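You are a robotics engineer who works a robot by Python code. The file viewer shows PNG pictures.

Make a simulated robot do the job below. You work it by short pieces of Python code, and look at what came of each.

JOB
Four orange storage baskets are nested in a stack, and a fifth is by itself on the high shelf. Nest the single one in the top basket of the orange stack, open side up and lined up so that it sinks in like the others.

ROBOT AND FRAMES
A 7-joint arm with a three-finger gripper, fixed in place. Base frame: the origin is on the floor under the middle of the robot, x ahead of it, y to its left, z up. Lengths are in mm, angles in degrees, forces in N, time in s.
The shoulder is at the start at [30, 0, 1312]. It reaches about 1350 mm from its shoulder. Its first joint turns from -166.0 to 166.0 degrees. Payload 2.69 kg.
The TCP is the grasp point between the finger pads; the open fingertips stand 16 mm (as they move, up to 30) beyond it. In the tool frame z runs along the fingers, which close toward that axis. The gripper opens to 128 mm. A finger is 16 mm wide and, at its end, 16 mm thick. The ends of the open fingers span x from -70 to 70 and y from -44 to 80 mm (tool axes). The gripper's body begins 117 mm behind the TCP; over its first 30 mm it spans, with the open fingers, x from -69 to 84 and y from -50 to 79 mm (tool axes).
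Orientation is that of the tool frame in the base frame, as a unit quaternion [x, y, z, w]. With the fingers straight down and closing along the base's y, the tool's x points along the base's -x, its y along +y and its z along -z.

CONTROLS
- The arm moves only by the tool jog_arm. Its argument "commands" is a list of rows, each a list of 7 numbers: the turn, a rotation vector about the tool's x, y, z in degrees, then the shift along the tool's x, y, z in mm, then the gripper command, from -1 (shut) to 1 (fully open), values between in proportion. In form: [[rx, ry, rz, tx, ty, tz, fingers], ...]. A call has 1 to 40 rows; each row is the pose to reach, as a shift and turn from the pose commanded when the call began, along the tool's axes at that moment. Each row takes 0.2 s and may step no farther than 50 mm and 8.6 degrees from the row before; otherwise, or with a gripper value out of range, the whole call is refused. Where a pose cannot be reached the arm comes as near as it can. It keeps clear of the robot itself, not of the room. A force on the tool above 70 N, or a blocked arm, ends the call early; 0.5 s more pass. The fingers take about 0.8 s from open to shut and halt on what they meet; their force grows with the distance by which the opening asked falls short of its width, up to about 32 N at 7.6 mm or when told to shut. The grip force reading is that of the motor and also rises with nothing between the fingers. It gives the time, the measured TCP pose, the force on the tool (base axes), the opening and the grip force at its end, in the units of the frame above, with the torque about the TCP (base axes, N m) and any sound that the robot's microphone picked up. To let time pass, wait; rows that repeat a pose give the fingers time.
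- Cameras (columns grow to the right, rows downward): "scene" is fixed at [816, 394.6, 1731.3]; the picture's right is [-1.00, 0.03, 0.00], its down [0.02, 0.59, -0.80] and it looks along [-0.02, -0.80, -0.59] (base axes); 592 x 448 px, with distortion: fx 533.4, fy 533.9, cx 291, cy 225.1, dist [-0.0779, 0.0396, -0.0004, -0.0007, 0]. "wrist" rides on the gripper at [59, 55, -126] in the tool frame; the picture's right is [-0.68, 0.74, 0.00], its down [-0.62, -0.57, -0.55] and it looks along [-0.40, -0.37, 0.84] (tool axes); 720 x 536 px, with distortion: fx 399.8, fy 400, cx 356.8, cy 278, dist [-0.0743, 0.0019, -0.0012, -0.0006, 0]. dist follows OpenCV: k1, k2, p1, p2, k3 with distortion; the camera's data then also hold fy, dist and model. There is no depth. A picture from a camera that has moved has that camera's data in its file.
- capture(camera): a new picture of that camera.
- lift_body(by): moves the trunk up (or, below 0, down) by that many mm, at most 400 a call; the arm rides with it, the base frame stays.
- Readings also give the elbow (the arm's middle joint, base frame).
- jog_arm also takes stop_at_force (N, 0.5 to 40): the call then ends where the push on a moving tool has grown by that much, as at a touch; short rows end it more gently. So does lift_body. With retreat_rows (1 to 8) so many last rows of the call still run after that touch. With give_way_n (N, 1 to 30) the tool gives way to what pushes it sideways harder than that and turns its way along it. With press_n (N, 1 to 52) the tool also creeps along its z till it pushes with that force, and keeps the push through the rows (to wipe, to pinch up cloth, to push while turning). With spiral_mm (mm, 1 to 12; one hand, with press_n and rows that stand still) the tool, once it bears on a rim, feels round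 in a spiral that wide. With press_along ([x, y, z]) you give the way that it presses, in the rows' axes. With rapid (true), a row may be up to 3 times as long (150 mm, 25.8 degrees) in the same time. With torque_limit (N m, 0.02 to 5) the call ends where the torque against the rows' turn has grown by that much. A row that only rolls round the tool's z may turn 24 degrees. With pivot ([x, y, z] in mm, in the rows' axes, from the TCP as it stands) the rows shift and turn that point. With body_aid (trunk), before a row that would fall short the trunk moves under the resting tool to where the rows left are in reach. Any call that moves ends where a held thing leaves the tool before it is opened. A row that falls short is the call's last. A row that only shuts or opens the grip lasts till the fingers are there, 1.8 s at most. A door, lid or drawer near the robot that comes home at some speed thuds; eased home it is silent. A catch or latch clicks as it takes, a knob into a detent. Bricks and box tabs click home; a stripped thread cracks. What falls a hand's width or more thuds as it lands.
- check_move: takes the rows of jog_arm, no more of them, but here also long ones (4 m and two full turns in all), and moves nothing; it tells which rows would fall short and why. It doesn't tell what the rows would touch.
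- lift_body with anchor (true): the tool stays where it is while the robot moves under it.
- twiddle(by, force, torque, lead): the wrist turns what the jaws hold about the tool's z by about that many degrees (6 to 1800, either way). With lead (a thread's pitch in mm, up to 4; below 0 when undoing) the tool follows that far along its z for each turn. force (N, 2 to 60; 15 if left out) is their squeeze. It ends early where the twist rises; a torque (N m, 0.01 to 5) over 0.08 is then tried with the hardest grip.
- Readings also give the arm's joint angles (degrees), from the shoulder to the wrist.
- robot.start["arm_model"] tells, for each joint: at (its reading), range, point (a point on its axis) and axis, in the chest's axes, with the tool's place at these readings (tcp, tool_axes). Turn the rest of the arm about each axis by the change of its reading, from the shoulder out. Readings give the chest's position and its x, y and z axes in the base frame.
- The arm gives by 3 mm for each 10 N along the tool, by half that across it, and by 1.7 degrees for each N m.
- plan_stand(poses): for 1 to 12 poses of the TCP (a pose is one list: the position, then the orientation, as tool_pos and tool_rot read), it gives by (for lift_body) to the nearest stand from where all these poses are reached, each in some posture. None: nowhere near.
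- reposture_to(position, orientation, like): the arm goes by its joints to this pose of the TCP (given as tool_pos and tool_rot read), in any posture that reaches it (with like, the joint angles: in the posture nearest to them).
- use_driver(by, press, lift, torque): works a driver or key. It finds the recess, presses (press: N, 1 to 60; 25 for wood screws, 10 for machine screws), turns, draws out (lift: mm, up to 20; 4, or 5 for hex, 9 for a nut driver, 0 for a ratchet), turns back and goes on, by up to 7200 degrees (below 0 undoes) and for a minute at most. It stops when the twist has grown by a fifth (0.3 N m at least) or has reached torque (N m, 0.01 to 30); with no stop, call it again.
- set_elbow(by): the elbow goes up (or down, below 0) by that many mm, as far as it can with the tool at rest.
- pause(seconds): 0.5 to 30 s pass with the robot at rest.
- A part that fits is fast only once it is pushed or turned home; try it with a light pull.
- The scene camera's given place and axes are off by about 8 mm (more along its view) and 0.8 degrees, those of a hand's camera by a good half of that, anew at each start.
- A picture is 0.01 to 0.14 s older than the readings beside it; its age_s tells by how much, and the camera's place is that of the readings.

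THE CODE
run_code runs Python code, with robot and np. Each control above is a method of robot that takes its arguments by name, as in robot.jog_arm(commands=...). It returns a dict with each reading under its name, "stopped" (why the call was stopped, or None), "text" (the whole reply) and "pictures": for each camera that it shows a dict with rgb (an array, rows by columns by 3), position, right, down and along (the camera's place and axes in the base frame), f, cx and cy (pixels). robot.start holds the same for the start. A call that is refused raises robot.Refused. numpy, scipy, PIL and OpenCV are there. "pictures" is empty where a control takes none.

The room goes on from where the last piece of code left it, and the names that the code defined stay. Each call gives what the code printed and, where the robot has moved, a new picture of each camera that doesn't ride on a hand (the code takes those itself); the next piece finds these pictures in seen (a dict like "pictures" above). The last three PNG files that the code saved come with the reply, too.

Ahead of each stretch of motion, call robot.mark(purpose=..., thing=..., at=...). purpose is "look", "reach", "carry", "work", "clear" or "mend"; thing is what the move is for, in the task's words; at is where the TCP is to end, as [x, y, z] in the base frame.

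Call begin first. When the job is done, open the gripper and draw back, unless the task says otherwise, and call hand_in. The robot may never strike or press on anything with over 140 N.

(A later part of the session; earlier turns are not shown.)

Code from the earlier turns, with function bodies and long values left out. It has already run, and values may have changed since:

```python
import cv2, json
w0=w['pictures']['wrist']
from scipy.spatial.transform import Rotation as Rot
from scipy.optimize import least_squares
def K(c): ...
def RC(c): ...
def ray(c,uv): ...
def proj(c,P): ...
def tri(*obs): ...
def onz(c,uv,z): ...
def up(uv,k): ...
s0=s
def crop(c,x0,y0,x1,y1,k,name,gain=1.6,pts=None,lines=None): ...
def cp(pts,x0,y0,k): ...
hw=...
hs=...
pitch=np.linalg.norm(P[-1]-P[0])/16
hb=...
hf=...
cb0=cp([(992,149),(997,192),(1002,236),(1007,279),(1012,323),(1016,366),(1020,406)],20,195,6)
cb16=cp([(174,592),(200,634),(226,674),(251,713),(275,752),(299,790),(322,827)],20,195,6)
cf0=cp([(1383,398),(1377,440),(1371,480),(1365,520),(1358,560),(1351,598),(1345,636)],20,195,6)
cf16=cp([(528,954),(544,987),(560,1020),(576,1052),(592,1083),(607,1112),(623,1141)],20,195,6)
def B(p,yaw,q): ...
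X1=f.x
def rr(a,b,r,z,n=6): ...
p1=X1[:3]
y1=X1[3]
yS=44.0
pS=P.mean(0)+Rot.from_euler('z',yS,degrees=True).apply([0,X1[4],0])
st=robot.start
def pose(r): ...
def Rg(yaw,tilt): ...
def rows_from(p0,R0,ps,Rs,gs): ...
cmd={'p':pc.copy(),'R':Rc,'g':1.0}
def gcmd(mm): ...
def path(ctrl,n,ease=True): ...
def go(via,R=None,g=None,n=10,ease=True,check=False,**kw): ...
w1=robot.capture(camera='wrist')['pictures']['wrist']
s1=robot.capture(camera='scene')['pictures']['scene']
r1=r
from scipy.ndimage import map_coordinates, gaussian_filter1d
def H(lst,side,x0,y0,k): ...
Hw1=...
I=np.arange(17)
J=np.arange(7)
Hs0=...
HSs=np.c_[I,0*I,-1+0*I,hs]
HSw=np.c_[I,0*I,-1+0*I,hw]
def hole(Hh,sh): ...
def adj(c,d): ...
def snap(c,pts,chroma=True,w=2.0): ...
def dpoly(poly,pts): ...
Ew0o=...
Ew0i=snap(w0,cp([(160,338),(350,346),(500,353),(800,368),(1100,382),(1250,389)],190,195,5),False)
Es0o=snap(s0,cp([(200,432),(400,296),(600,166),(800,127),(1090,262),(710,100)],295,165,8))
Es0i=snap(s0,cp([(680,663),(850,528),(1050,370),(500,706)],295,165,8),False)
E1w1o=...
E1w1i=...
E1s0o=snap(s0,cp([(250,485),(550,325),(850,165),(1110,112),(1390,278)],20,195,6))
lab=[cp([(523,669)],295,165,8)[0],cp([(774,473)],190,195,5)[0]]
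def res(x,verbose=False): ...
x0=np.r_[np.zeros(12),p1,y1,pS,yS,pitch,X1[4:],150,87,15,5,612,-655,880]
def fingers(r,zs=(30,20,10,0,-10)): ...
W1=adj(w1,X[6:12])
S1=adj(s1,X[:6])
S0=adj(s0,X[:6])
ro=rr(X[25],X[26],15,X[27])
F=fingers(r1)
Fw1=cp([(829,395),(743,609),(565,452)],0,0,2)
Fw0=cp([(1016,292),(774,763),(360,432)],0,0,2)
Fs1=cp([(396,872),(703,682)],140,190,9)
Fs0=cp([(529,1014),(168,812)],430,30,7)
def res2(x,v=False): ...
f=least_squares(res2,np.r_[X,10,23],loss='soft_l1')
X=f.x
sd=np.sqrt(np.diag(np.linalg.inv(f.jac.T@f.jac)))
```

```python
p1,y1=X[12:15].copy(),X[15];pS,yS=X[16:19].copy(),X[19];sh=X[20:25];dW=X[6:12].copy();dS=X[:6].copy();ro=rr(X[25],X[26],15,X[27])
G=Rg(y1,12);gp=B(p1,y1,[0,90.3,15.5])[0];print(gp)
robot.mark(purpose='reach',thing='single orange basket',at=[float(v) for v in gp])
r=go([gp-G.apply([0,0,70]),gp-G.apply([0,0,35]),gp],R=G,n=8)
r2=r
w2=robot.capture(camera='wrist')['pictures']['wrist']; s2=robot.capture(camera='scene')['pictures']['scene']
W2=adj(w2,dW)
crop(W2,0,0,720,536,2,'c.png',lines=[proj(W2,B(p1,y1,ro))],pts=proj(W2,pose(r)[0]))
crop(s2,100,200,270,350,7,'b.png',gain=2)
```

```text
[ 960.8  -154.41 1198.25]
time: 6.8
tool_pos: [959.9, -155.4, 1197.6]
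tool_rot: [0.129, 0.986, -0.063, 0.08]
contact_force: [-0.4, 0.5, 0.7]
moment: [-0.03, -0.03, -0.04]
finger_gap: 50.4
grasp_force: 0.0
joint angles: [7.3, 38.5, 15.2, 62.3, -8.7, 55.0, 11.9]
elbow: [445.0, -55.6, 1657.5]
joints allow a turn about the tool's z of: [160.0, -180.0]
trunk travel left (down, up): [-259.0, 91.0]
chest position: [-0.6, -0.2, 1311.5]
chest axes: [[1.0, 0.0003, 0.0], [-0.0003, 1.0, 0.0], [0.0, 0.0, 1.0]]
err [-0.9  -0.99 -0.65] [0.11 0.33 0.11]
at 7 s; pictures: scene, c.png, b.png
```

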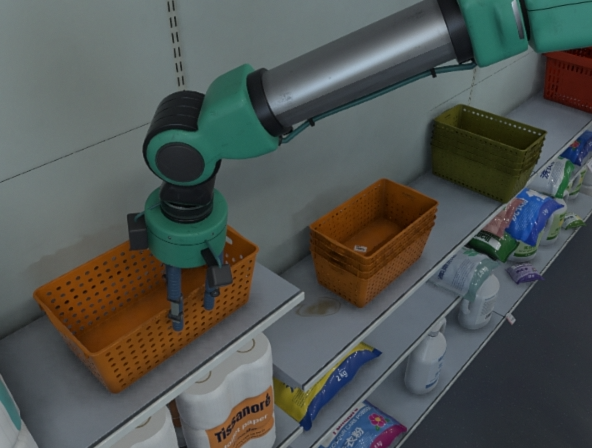

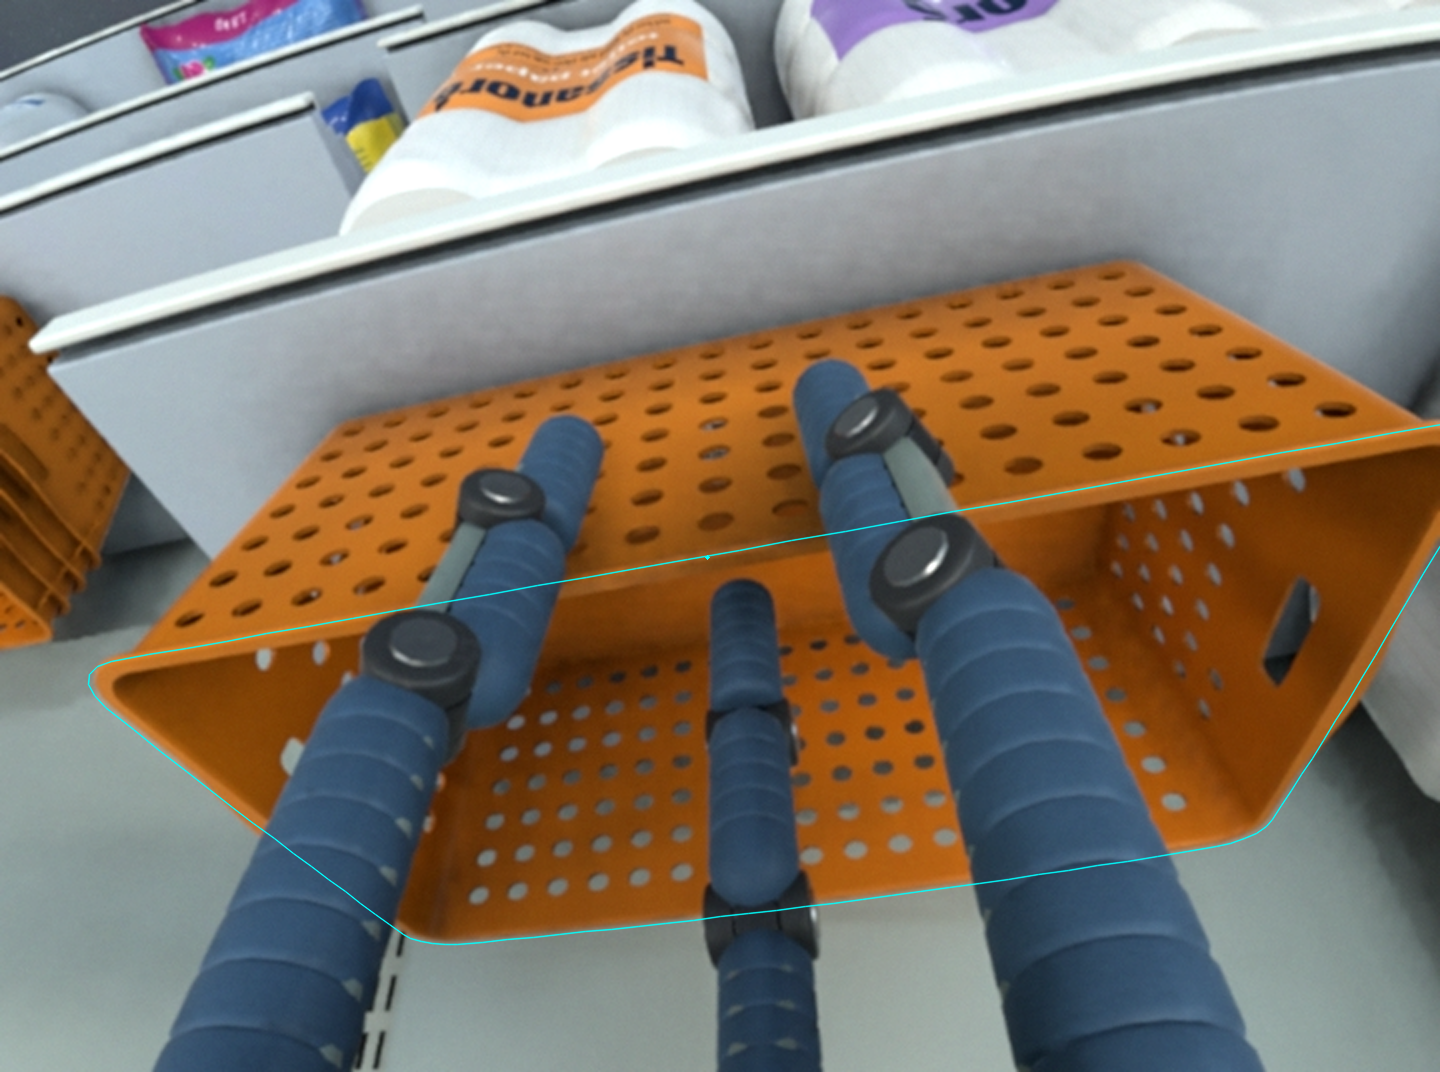

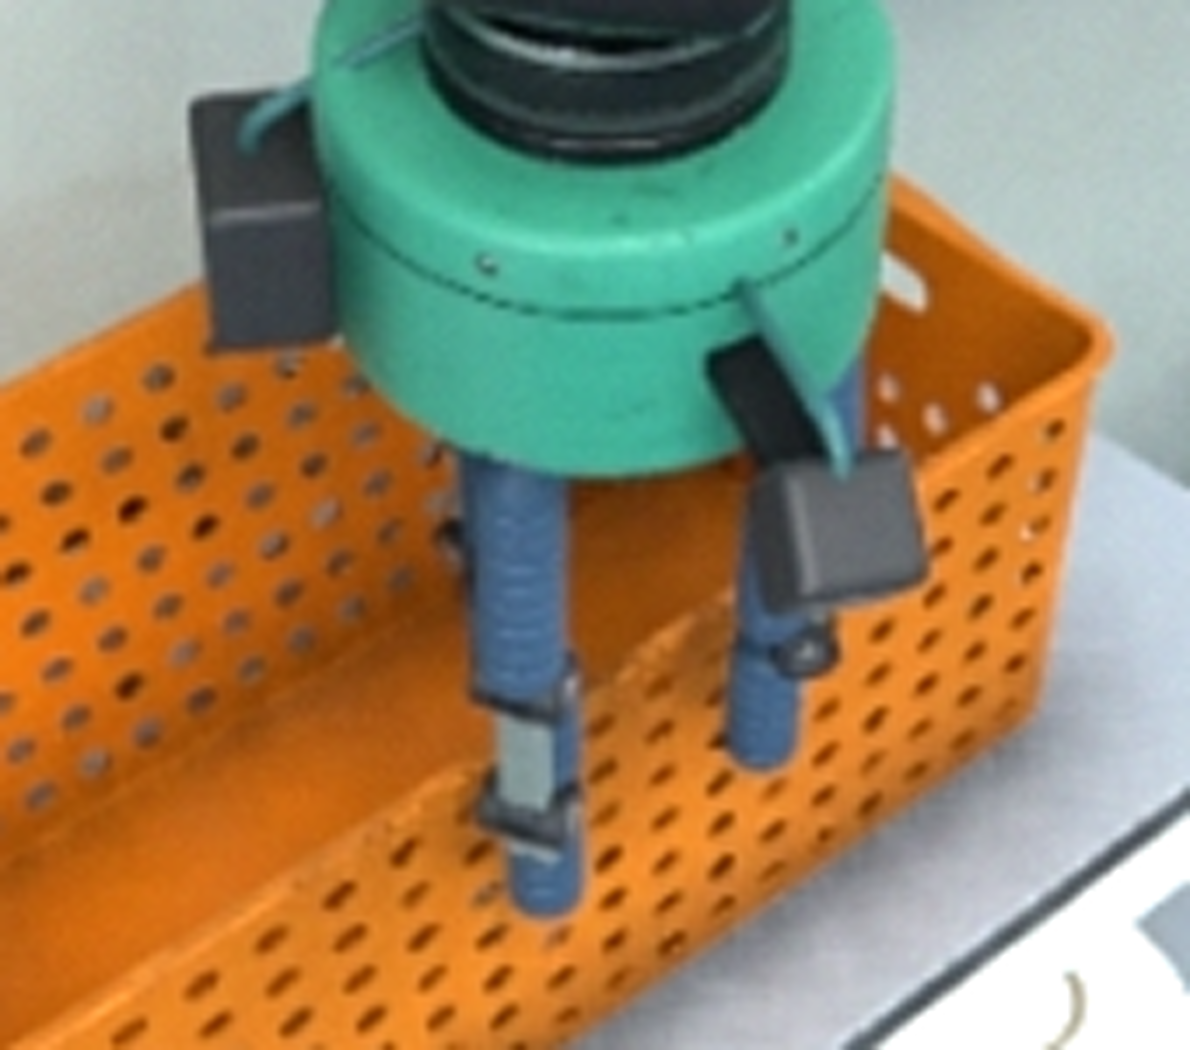

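```python
r=go([cmd['p']],g=-1,n=1); r3=r
w3=robot.capture(camera='wrist')['pictures']['wrist']; s3=robot.capture(camera='scene')['pictures']['scene']
W3=adj(w3,dW)
crop(W3,0,0,720,536,2,'c.png',lines=[proj(W3,B(p1,y1,ro))],pts=np.vstack([proj(W3,l) for l in fingers(r)]))
crop(s3,100,200,270,350,7,'b.png',gain=2,pts=np.vstack([proj(adj(s3,dS),l) for l in fingers(r)]))
```

```text
time: 7.9
tool_pos: [961.9, -154.8, 1197.9]
tool_rot: [0.129, 0.986, -0.063, 0.079]
contact_force: [0.1, -0.5, 0.7]
mean force: [0.08, 0.12, 0.13]
moment: [0.05, 0.0, -0.03]
finger_gap: 10.5
grasp_force: 32.1
joint angles: [7.3, 38.6, 15.2, 62.2, -8.7, 55.2, 11.9]
elbow: [445.8, -54.7, 1654.5]
joints allow a turn about the tool's z of: [160.0, -180.0]
trunk travel left (down, up): [-259.0, 91.0]
chest position: [-0.4, -0.2, 1311.5]
chest axes: [[1.0, 0.0003, -0.0002], [-0.0003, 1.0, 0.0], [0.0002, 0.0, 1.0]]
err [ 1.1  -0.39 -0.35] [0.12 0.44 0.1 ]
at 8 s; pictures: scene, c.png, b.png
```

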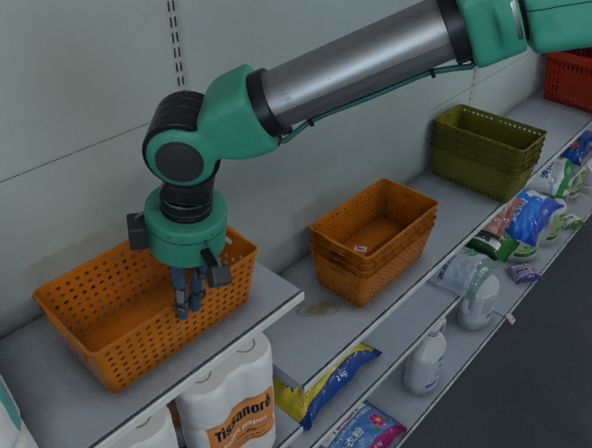

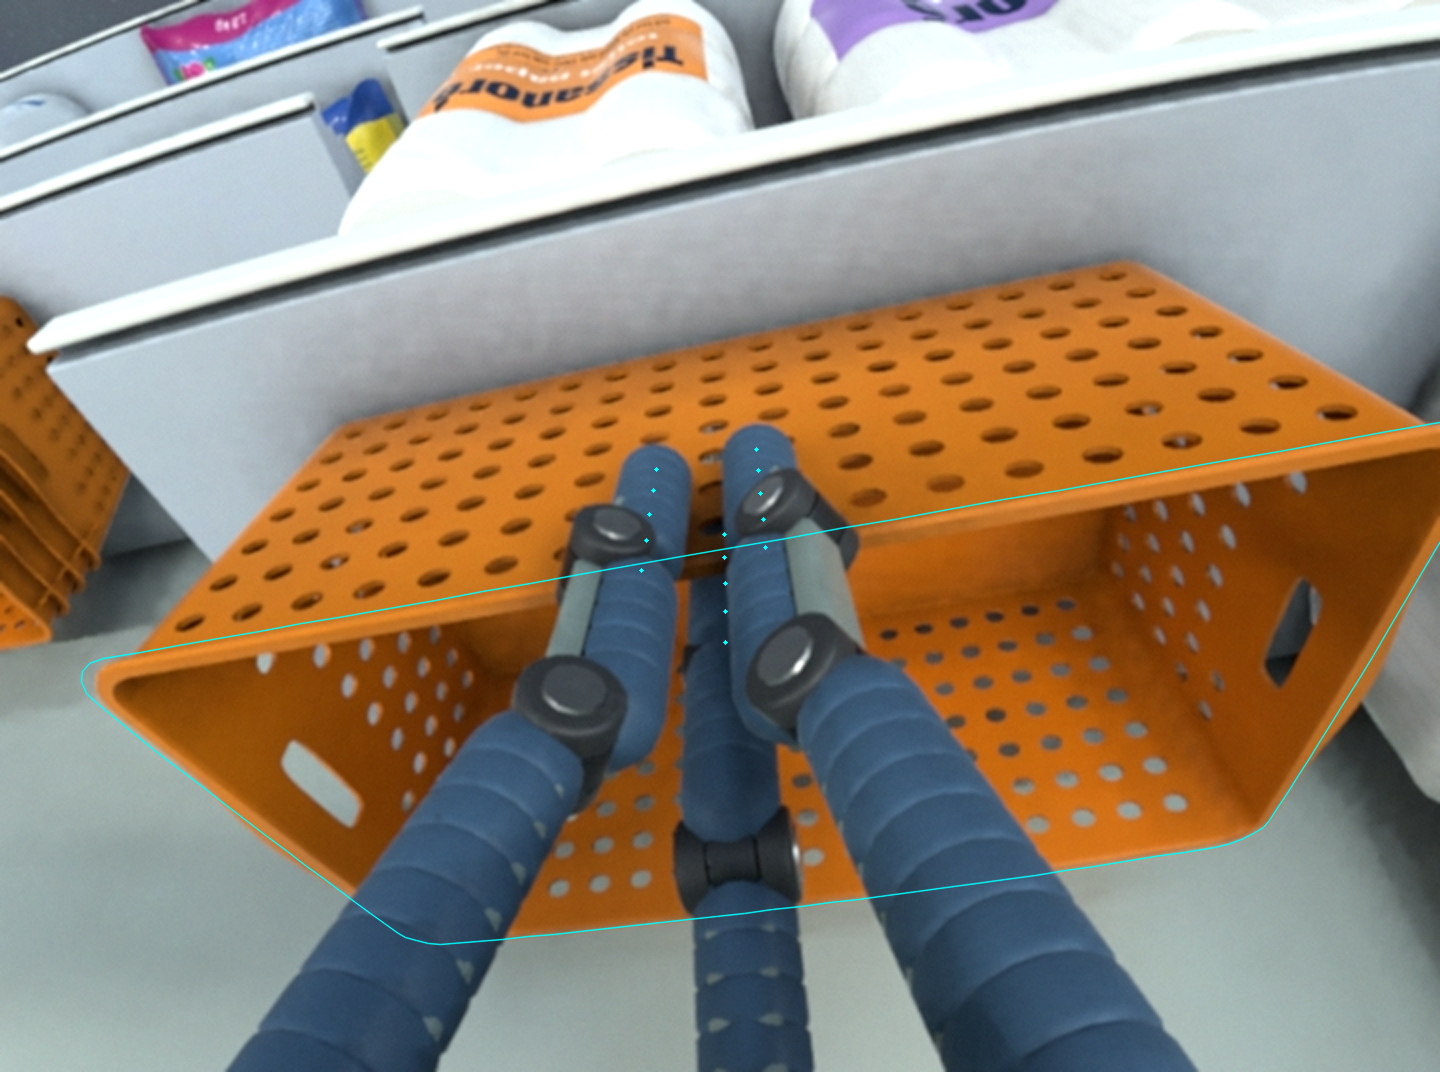

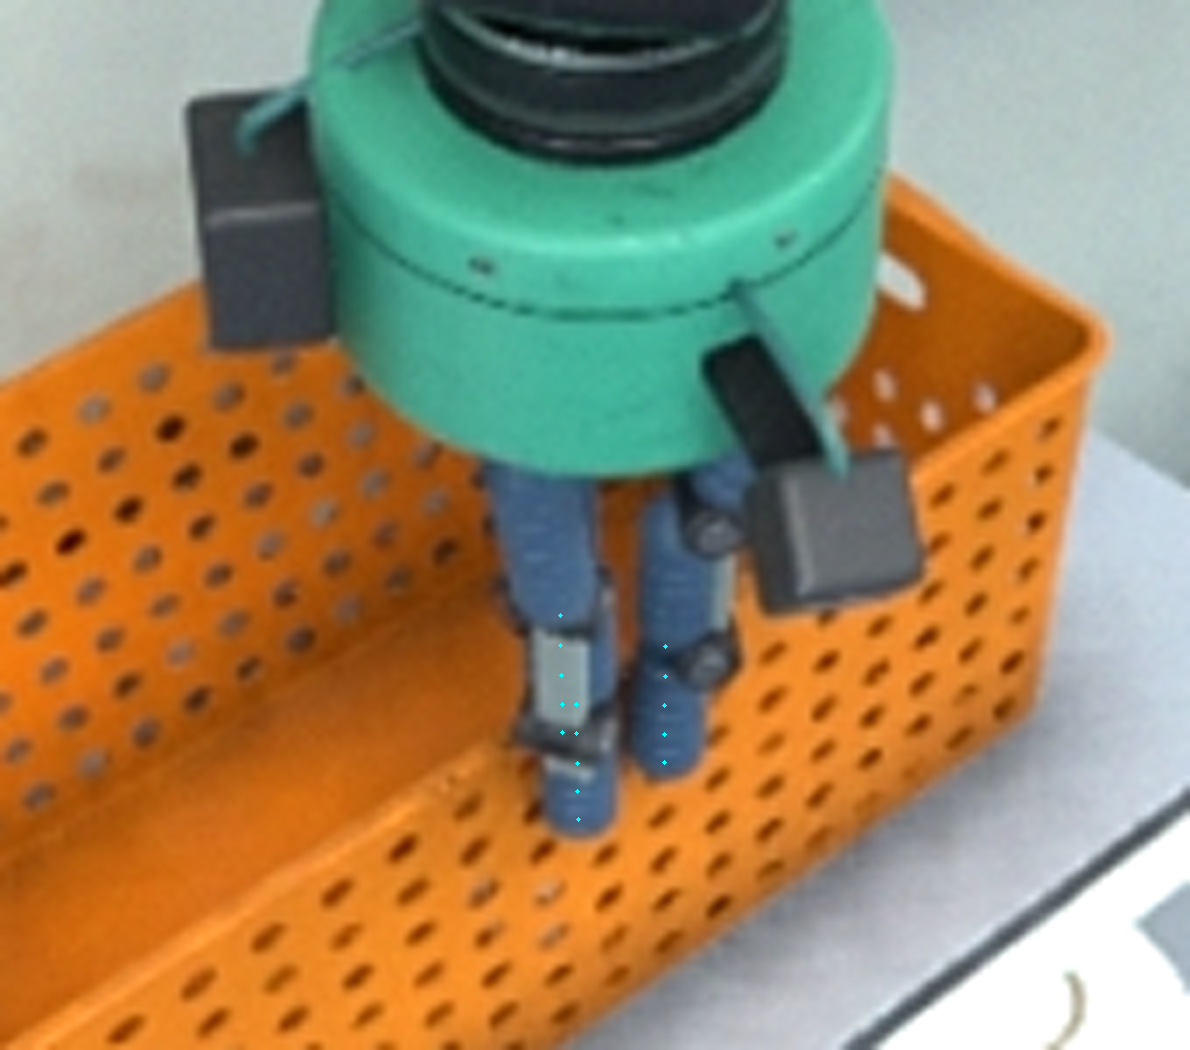

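```python
U=np.array([np.cos(np.radians(45)),np.sin(np.radians(45)),0]);V=np.array([-U[1],U[0],0]);Z=np.array([0,0,1.])
lp_=gp+55*Z-20*U+5*V
robot.mark(purpose='carry',thing='single orange basket',at=[float(v) for v in lp_])
r=go([gp+40*Z,lp_],n=6); r4=r
w4=robot.capture(camera='wrist')['pictures']['wrist']; s4=robot.capture(camera='scene')['pictures']['scene']
W4=adj(w4,dW)
crop(W4,0,0,720,536,2,'c.png',lines=[proj(W4,B(p1+lp_-gp,y1,ro))])
```

```text
time: 9.6
tool_pos: [943.0, -163.6, 1252.4]
tool_rot: [0.132, 0.986, -0.065, 0.079]
contact_force: [-0.4, -0.8, -1.4]
moment: [0.1, 0.06, 0.03]
finger_gap: 10.5
grasp_force: 31.3
joint angles: [8.0, 35.0, 14.3, 63.6, -8.7, 58.2, 11.2]
elbow: [422.3, -55.7, 1685.3]
joints allow a turn about the tool's z of: [160.0, -180.0]
trunk travel left (down, up): [-259.0, 91.0]
chest position: [-0.3, -0.5, 1311.5]
chest axes: [[1.0, 0.0003, -0.0002], [-0.0003, 1.0, 0.0002], [0.0002, -0.0002, 1.0]]
err [-0.12  1.42 -0.85] [-0.08  0.45 -0.25]
at 10 s; pictures: scene, c.png
```

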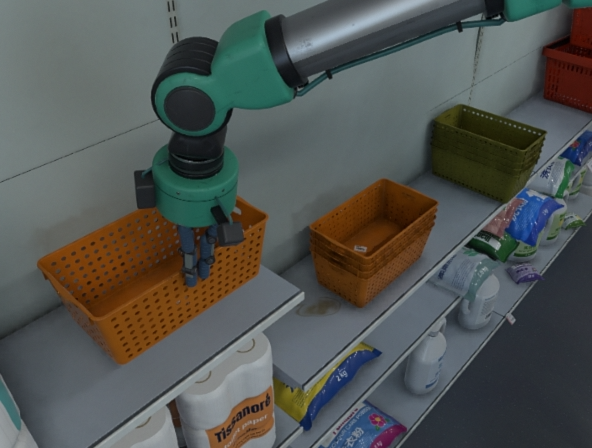

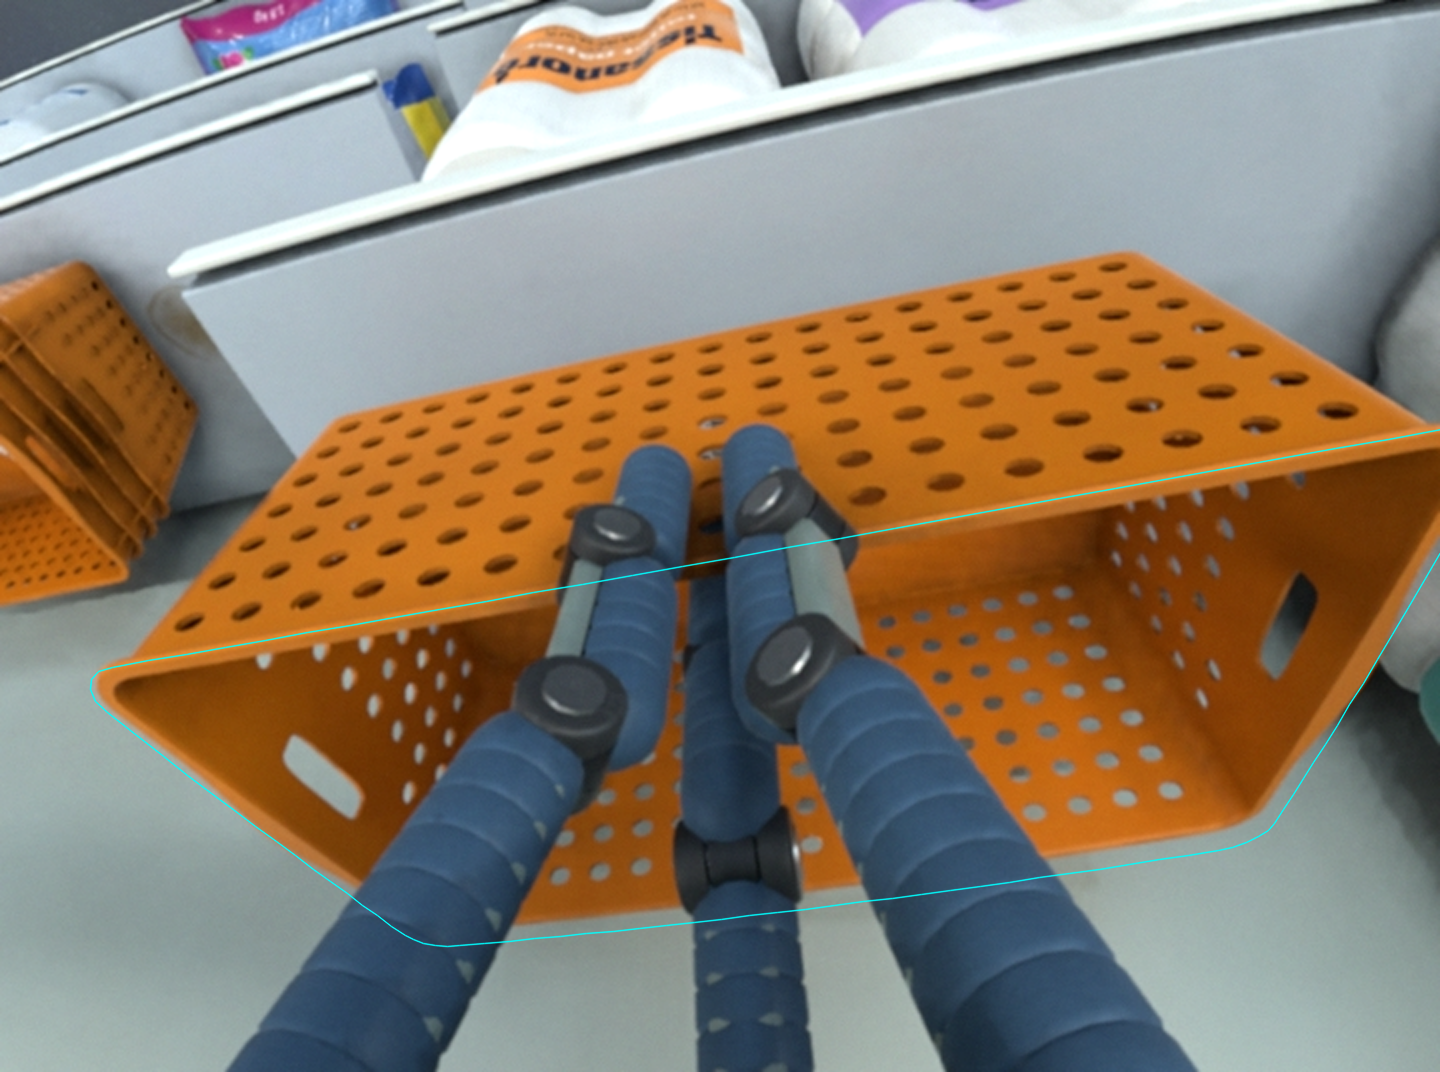

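```python
Hh=H([(0,0,189,623),(1,0,246,612),(2,0,306,601),(3,0,369,589),(4,0,433,577),(5,0,500,564),(10,0,868,496),(11,0,946,482),(12,0,1024,467),(13,0,1103,453),(14,0,1183,438),(15,0,1261,424),(16,0,1338,410),(0,2,252,545),(0,4,303,481),(0,6,347,427),(16,2,1245,351),(16,4,1172,304),(16,6,1113,267),(8,6,709,347),(8,4,711,395),(4,6,522,388),(12,6,909,307)],1,0,0,2)
Hh=np.vstack([Hh,H([(2,0,560,877),(3,0,600,872),(4,0,641,867),(8,0,813,844),(13,0,1034,812),(14,0,1079,805),(15,0,1125,798),(16,0,1170,791),(16,2,1131,717),(16,4,1095,651),(16,6,1063,593),(13,6,930,616)],-1,0,0,2)])
def fitpose(obs,p0,yaw0=45):
    def rs(x):
        R=Rot.from_euler('ZYX',x[3:],degrees=True)
        return np.concatenate([(proj(c,x[:3]+R.apply(hole(h,sh)))-h[:,3:]).ravel() for c,h in obs])
    f=least_squares(rs,np.r_[p0,yaw0,0,0],loss='soft_l1');print('pose',f.x,'rms',np.sqrt(np.mean(f.fun**2)))
    return f.x[:3],Rot.from_euler('ZYX',f.x[3:],degrees=True)
pb,Rb=fitpose([(W4,Hh)],p1+lp_-gp)
pt,Rt=pose(r4)
Rbt=Rb.inv()*Rt;pbt=Rb.inv().apply(pt-pb);print('tcp in basket',pbt)
RS=Rot.from_euler('z',yS,degrees=True)
Gp=RS*Rbt
over=pS+RS.apply(pbt)+Z*(116+25);print(over,(Gp*G.inv()).as_rotvec(degrees=True))
via=[lp_-430*U+8*Z, np.r_[over[:2],1235],over]
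ps=go(via,R=Gp,n=26,check=True)
for p in ps: print(np.array([(p-p1)@U,(p-p1)@V,p[2]-116-1082]),end=' ')
S4=adj(s4,dS)
print('shelf corner',(tri((S4,up((912,880),3)),(W4,up((187,254),2)))[0]-p1)@np.c_[U,V,Z])
```

```text
pose [1006.72 -228.07 1234.45   44.65    0.45    1.54] rms 1.6254821674252158
tcp in basket [-0.17 91.09 15.51]
[ 522.43 -592.56 1123.49] [-0.85 -0.95 -0.05]
every row is in reach
[-22.89  95.3   55.3 ] [-31.43  95.3   55.46] [-45.1  95.3  55.7] [-63.42  95.29  56.01] [-85.93  95.28  56.38] [-112.17   95.27   56.78] [-141.66   95.25   57.18] [-173.96   95.21   57.56] [-208.58   95.16   57.89] [-245.07   95.09   58.13] [-282.96   94.99   58.27] [-321.78   94.87   58.23] [-361.06   94.71   57.99] [-400.34   94.5    57.46] [-439.15   94.23   56.55] [-477.     93.87   55.07] [-513.4    93.36   52.63] [-547.59   92.51   47.47] [-576.88   91.68   34.28] [-597.69   91.09   13.59] [-609.76   90.74   -9.63] [-615.84   90.57  -31.28] [-618.53   90.49  -49.4 ] [-619.5    90.46  -63.02] [-619.72   90.46  -71.56] [-619.73   90.46  -74.51] shelf corner [-207.93  128.09 -101.08]
at 10 s; pictures: scene
```

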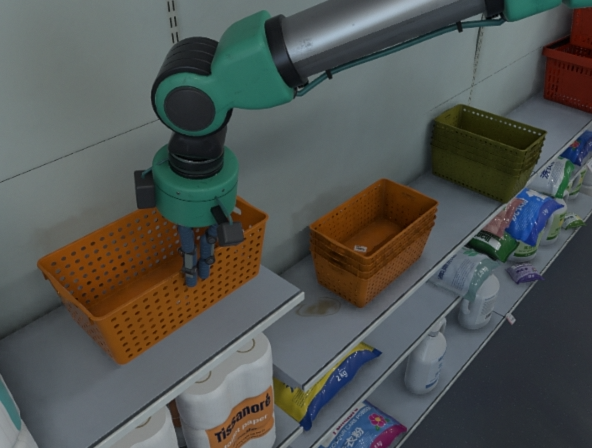

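```python
e=np.linalg.norm(proj(W4,pb+Rb.apply(hole(Hh,sh)))-Hh[:,3:],axis=1);print(Hh[e>1.5]);Hh=Hh[e<1.5]
pb,Rb=fitpose([(W4,Hh)],pb);Rbt=Rb.inv()*Rt;pbt=Rb.inv().apply(pt-pb);Gp=RS*Rbt
over=pS+RS.apply(pbt)+Z*(116+22)
via=[lp_-400*U+4*Z, np.r_[over[:2],1215],over]
robot.mark(purpose='carry',thing='single orange basket',at=[float(v) for v in over])
r=go(via,R=Gp,n=24); r5=r
w5=robot.capture(camera='wrist')['pictures']['wrist']; s5=robot.capture(camera='scene')['pictures']['scene']
W5=adj(w5,dW);S5=adj(s5,dS)
def held(r):
    p,R=pose(r);Rb=R*Rbt.inv();return p-Rb.apply(pbt),Rb
hp,hR=held(r)
bo=rr(137,72,12,-101)
crop(W5,0,0,720,536,2,'c.png',lines=[proj(W5,B(pS,yS,ro))],pts=proj(W5,hp+hR.apply(hole(Hh,sh))))
crop(S5,280,100,470,320,6,'b.png',gain=2,lines=[proj(S5,B(pS,yS,ro)),proj(S5,hp+hR.apply(ro)),proj(S5,hp+hR.apply(bo))])
```

```text
[[ 13.     6.    -1.   464.75 307.75]]
pose [1006.72 -228.06 1234.43   44.67    0.43    1.56] rms 0.2894302308438014
time: 15.0
tool_pos: [523.8, -591.8, 1120.8]
tool_rot: [0.13, 0.985, -0.07, 0.09]
contact_force: [0.3, 0.1, -1.8]
moment: [0.06, 0.07, -0.01]
finger_gap: 10.5
grasp_force: 31.8
joint angles: [50.6, 18.8, 28.3, 89.0, 2.0, 31.2, -37.2]
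elbow: [230.0, -246.8, 1727.3]
joints allow a turn about the tool's z of: [210.0, -130.0]
trunk travel left (down, up): [-259.0, 91.0]
chest position: [-0.6, -0.3, 1311.5]
chest axes: [[1.0, 0.0003, 0.0], [-0.0003, 1.0, 0.0], [0.0, 0.0, 1.0]]
err [1.35 0.73 0.32] [0.05 0.24 0.06]
at 15 s; pictures: scene, c.png, b.png
```

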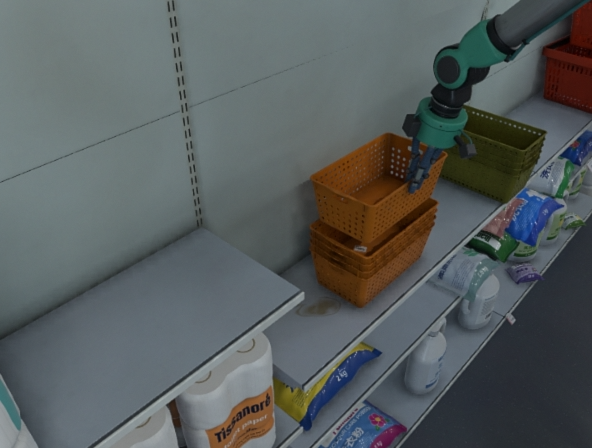

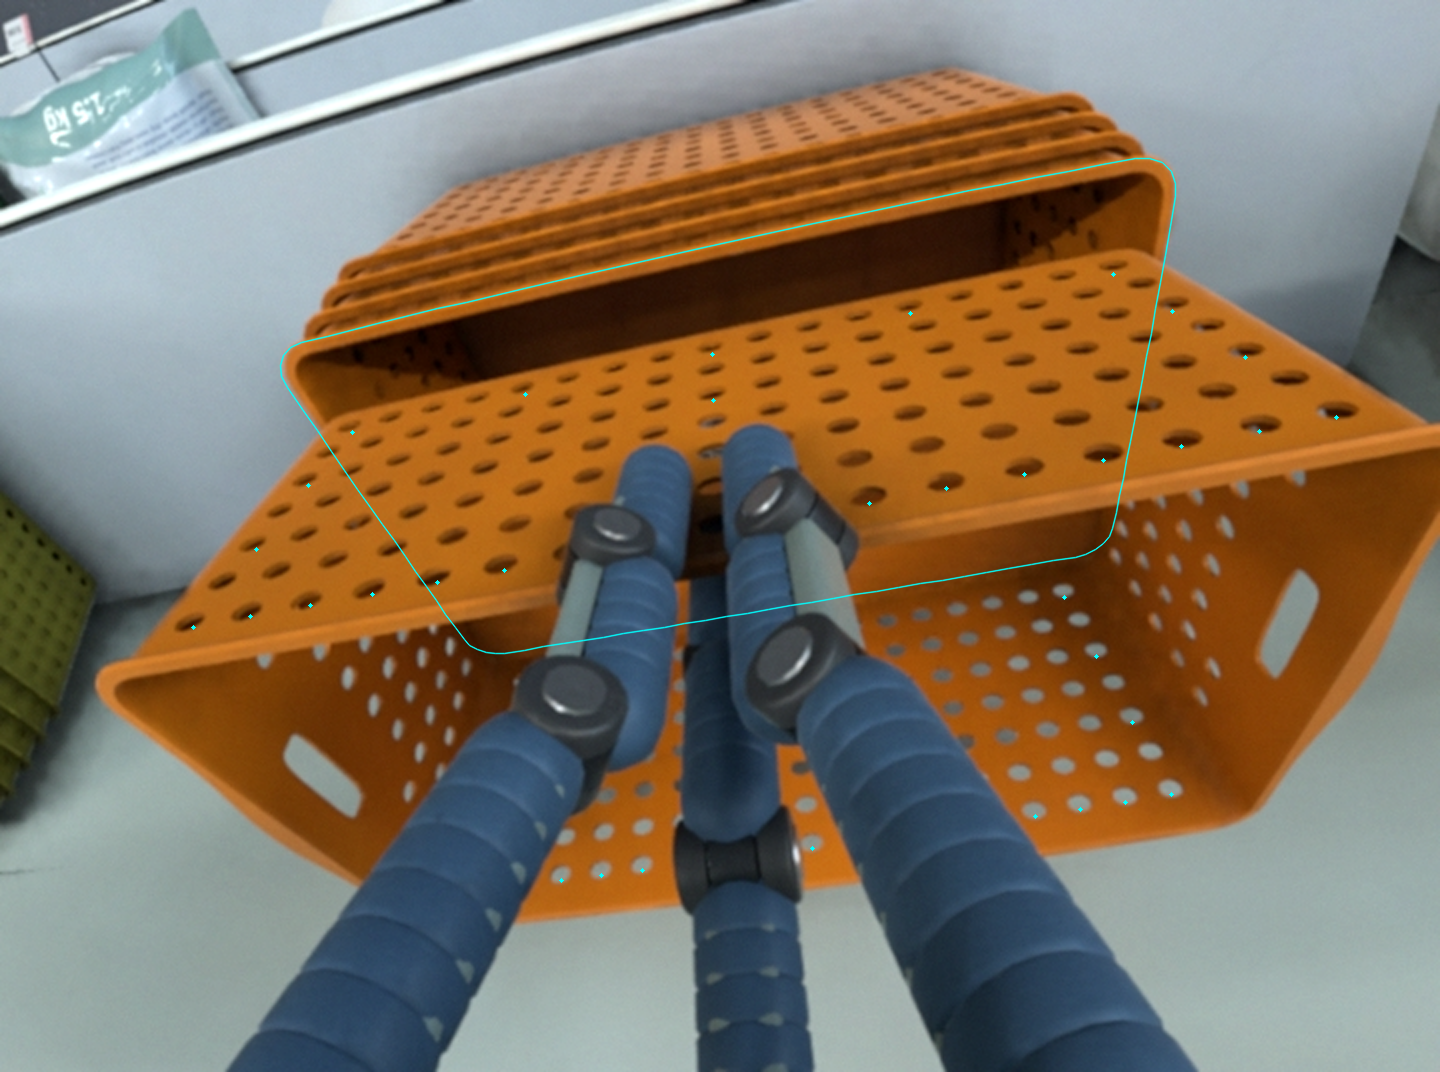

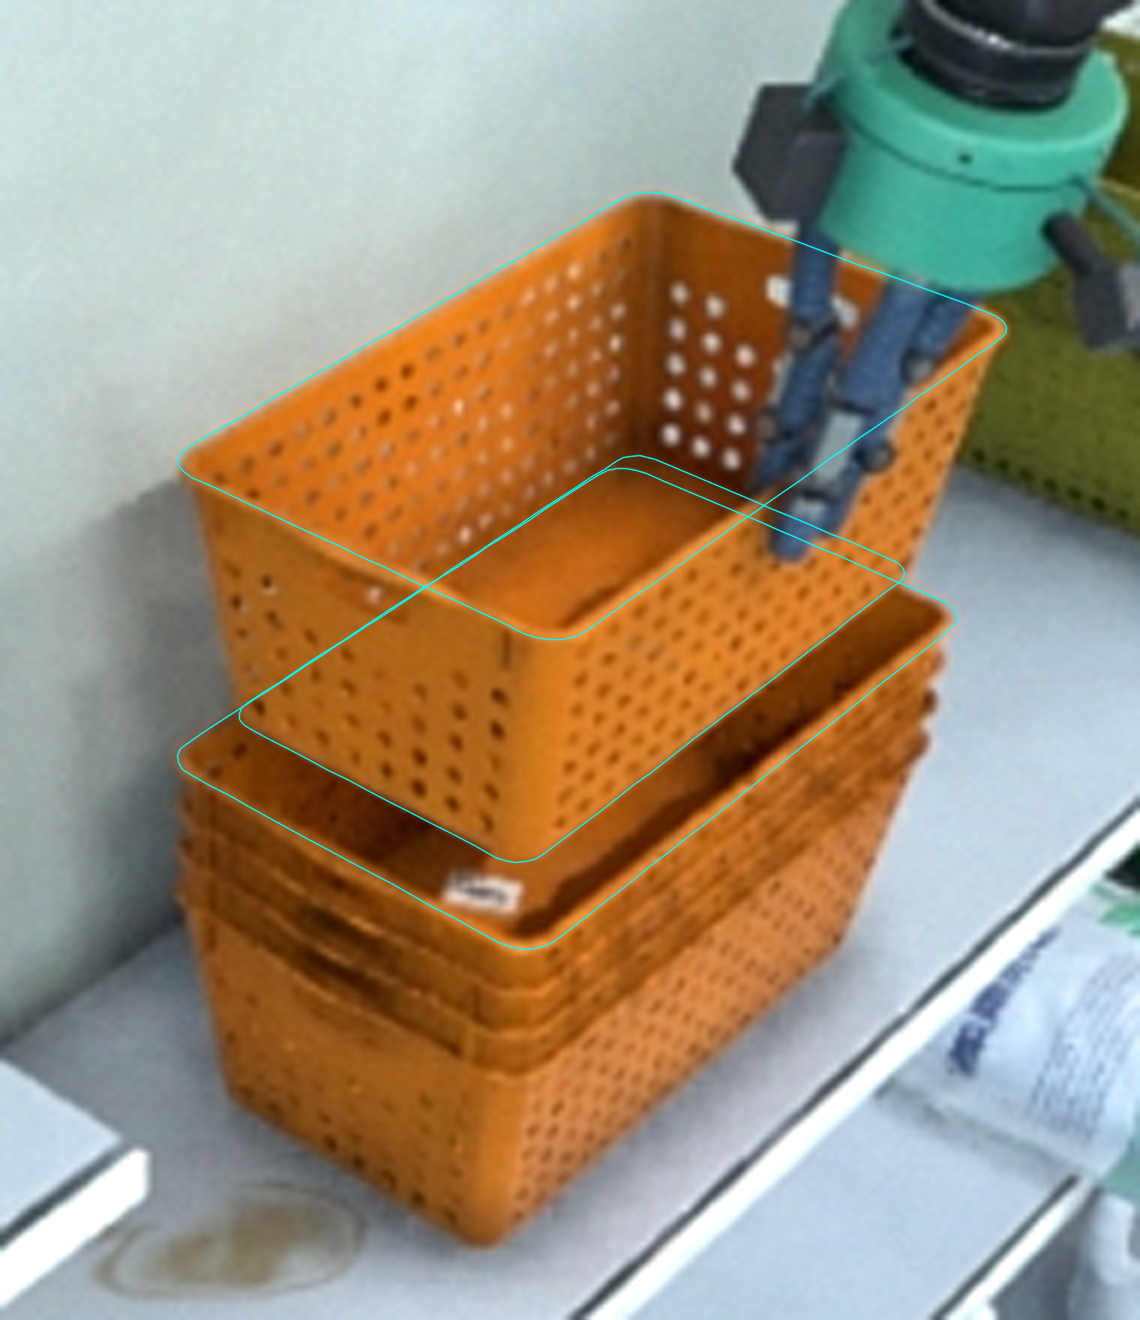

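```python
Hh5=Hh.copy();Hh5[Hh5[:,2]<0,4]-=0.8;Hh5[Hh5[:,2]>0,4]-=0.3
hp,hR=fitpose([(W5,Hh5)],hp)
Ei=snap(w5,cp([(340,344),(420,327),(520,304),(650,274),(800,241),(950,208),(1100,177)],0,0,2),False,3)
Eo=snap(w5,cp([(292,392),(305,410),(314,423),(1173,200),(1168,225),(1165,245)],0,0,2),True,3)
ri=rr(X[25]-X[28],X[26]-X[28],10,X[27]-.3)
def rs(x):
    return np.r_[dpoly(proj(W5,B(x[:3],x[3],ri)),Ei),dpoly(proj(W5,B(x[:3],x[3],ro)),Eo),(x[2]-pS[2])/3]
f=least_squares(rs,np.r_[pS,yS]);print(f.x,pS,yS,f.fun)
print('offset u,v,z',(f.x[:3]-hp)@np.c_[U,V,Z]);pS5=f.x.copy()
crop(W5,440,20,620,150,8,'c.png',lines=[proj(W5,B(pS5[:3]-Z*22*i,pS5[3],ro)) for i in range(4)])
```

```text
pose [ 586.92 -654.97 1104.24   44.91    0.23    0.55] rms 0.28673338594158393
[ 586.71 -656.21  965.74   44.93] [ 586.79 -657.02  966.97] 44.84830700980533 [ 0.06 -0.01 -0.02 -0.09  0.    0.09 -0.03 -0.14 -0.01  0.06 -0.08  0.04 -0.03 -0.41]
offset u,v,z [  -1.03   -0.73 -138.5 ]
at 15 s; pictures: c.png
```

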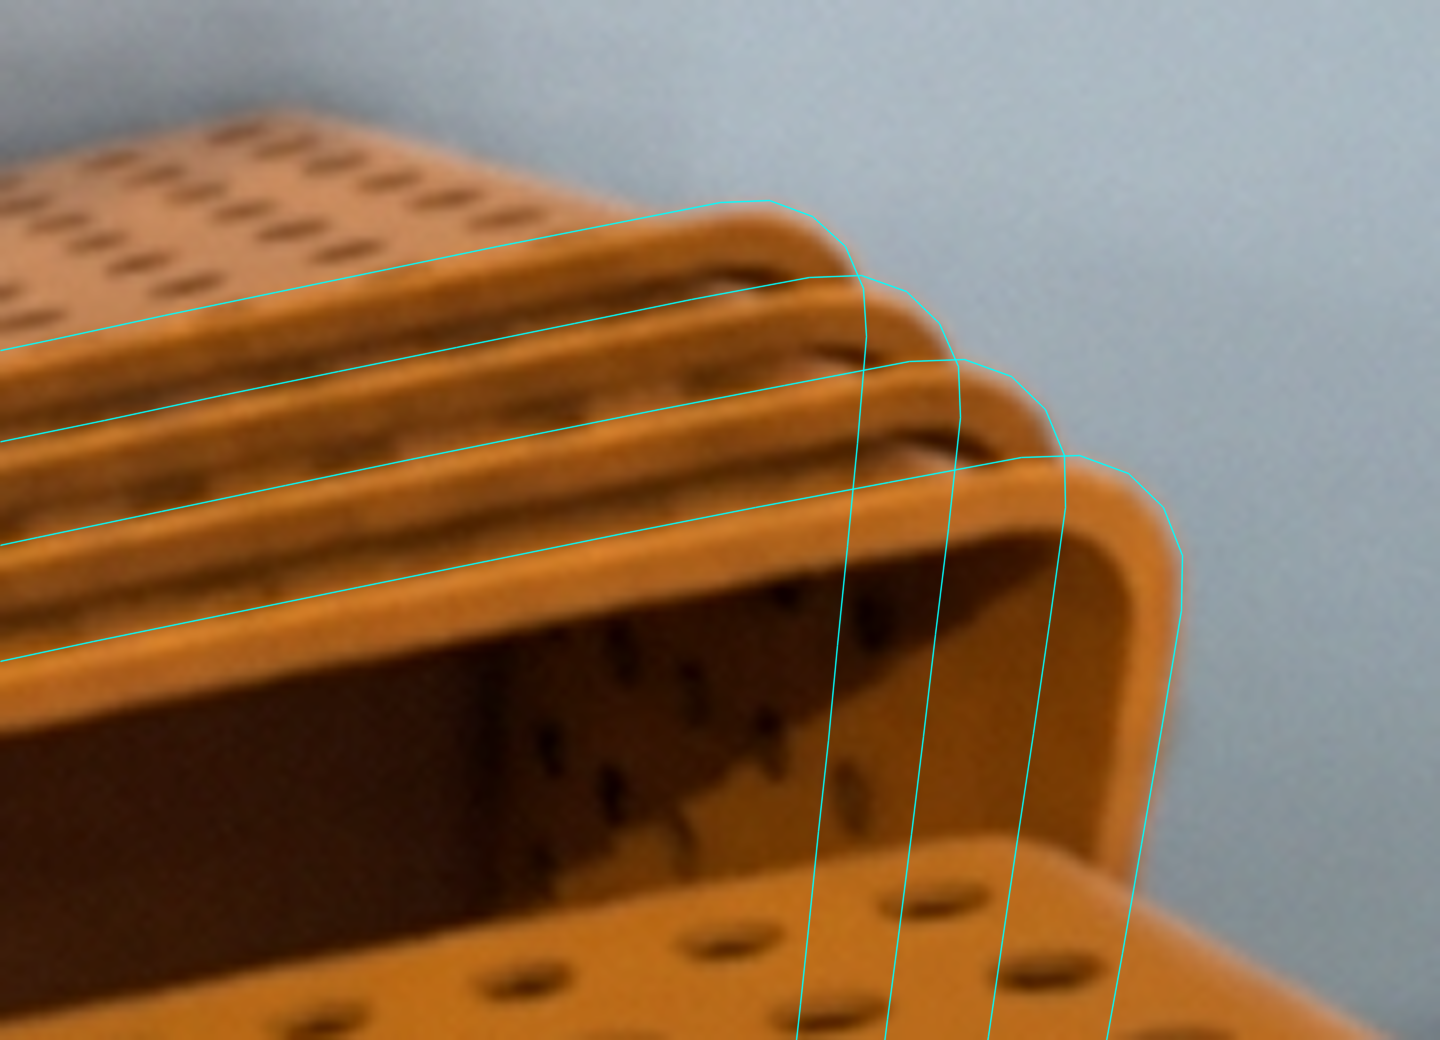

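```python
Gq=Rot.from_euler('z',pS5[3],degrees=True)*hR.inv()*cmd['R']
end=cmd['p']-0.7*U-0.7*V-115*Z
robot.mark(purpose='carry',thing='single orange basket',at=[float(v) for v in end])
r=go([end+24*Z],R=Gq,n=8)
if not r['stopped'] and np.linalg.norm(r['contact_force'])<4.5:
    r=go([end],n=8,ease=False,stop_at_force=3)
r6=r
w6=robot.capture(camera='wrist')['pictures']['wrist']; s6=robot.capture(camera='scene')['pictures']['scene']
W6=adj(w6,dW);S6=adj(s6,dS)
print(end)
crop(W6,0,0,720,536,2,'c.png',lines=[proj(W6,B(pS+22.3*Z,yS,ro))])
crop(S6,290,140,460,320,7,'b.png',gain=2,lines=[proj(S6,B(pS+22.3*Z,yS,ro))])
```

```text
time: 17.1
tool_pos: [522.5, -592.4, 1029.9]
tool_rot: [0.13, 0.984, -0.073, 0.097]
contact_force: [-0.1, -0.3, -1.0]
moment: [0.07, 0.1, 0.0]
finger_gap: 10.5
grasp_force: 31.8
joint angles: [50.9, 23.7, 31.9, 87.8, 3.9, 22.9, -39.1]
elbow: [259.7, -283.4, 1679.9]
joints allow a turn about the tool's z of: [210.0, -130.0]
trunk travel left (down, up): [-259.0, 91.0]
chest position: [-0.5, -0.4, 1311.5]
chest axes: [[1.0, 0.0003, -0.0001], [-0.0003, 1.0, 0.0002], [0.0001, -0.0002, 1.0]]
err [0.05 1.12 0.42] [-0.17  0.04  0.05]
time: 19.3
tool_pos: [522.9, -592.5, 1008.9]
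tool_rot: [0.13, 0.984, -0.073, 0.097]
contact_force: [0.7, -0.8, -1.2]
moment: [0.11, 0.11, 0.02]
finger_gap: 10.5
grasp_force: 31.7
joint angles: [50.8, 25.1, 32.5, 87.2, 4.1, 21.5, -39.3]
elbow: [268.8, -291.0, 1669.5]
joints allow a turn about the tool's z of: [210.0, -130.0]
trunk travel left (down, up): [-259.0, 91.0]
chest position: [-0.4, -0.4, 1311.5]
chest axes: [[1.0, 0.0003, -0.0002], [-0.0003, 1.0, 0.0001], [0.0002, -0.0001, 1.0]]
stopped in row 8: the force on the tool changed by as much as was asked; the commanded pose now lies on the row's line, as far along as the tool got
err [0.45 1.02 3.42] [-0.17  0.04  0.05]
[ 522.45 -593.52 1005.48]
at 19 s; pictures: scene, c.png, b.png
```

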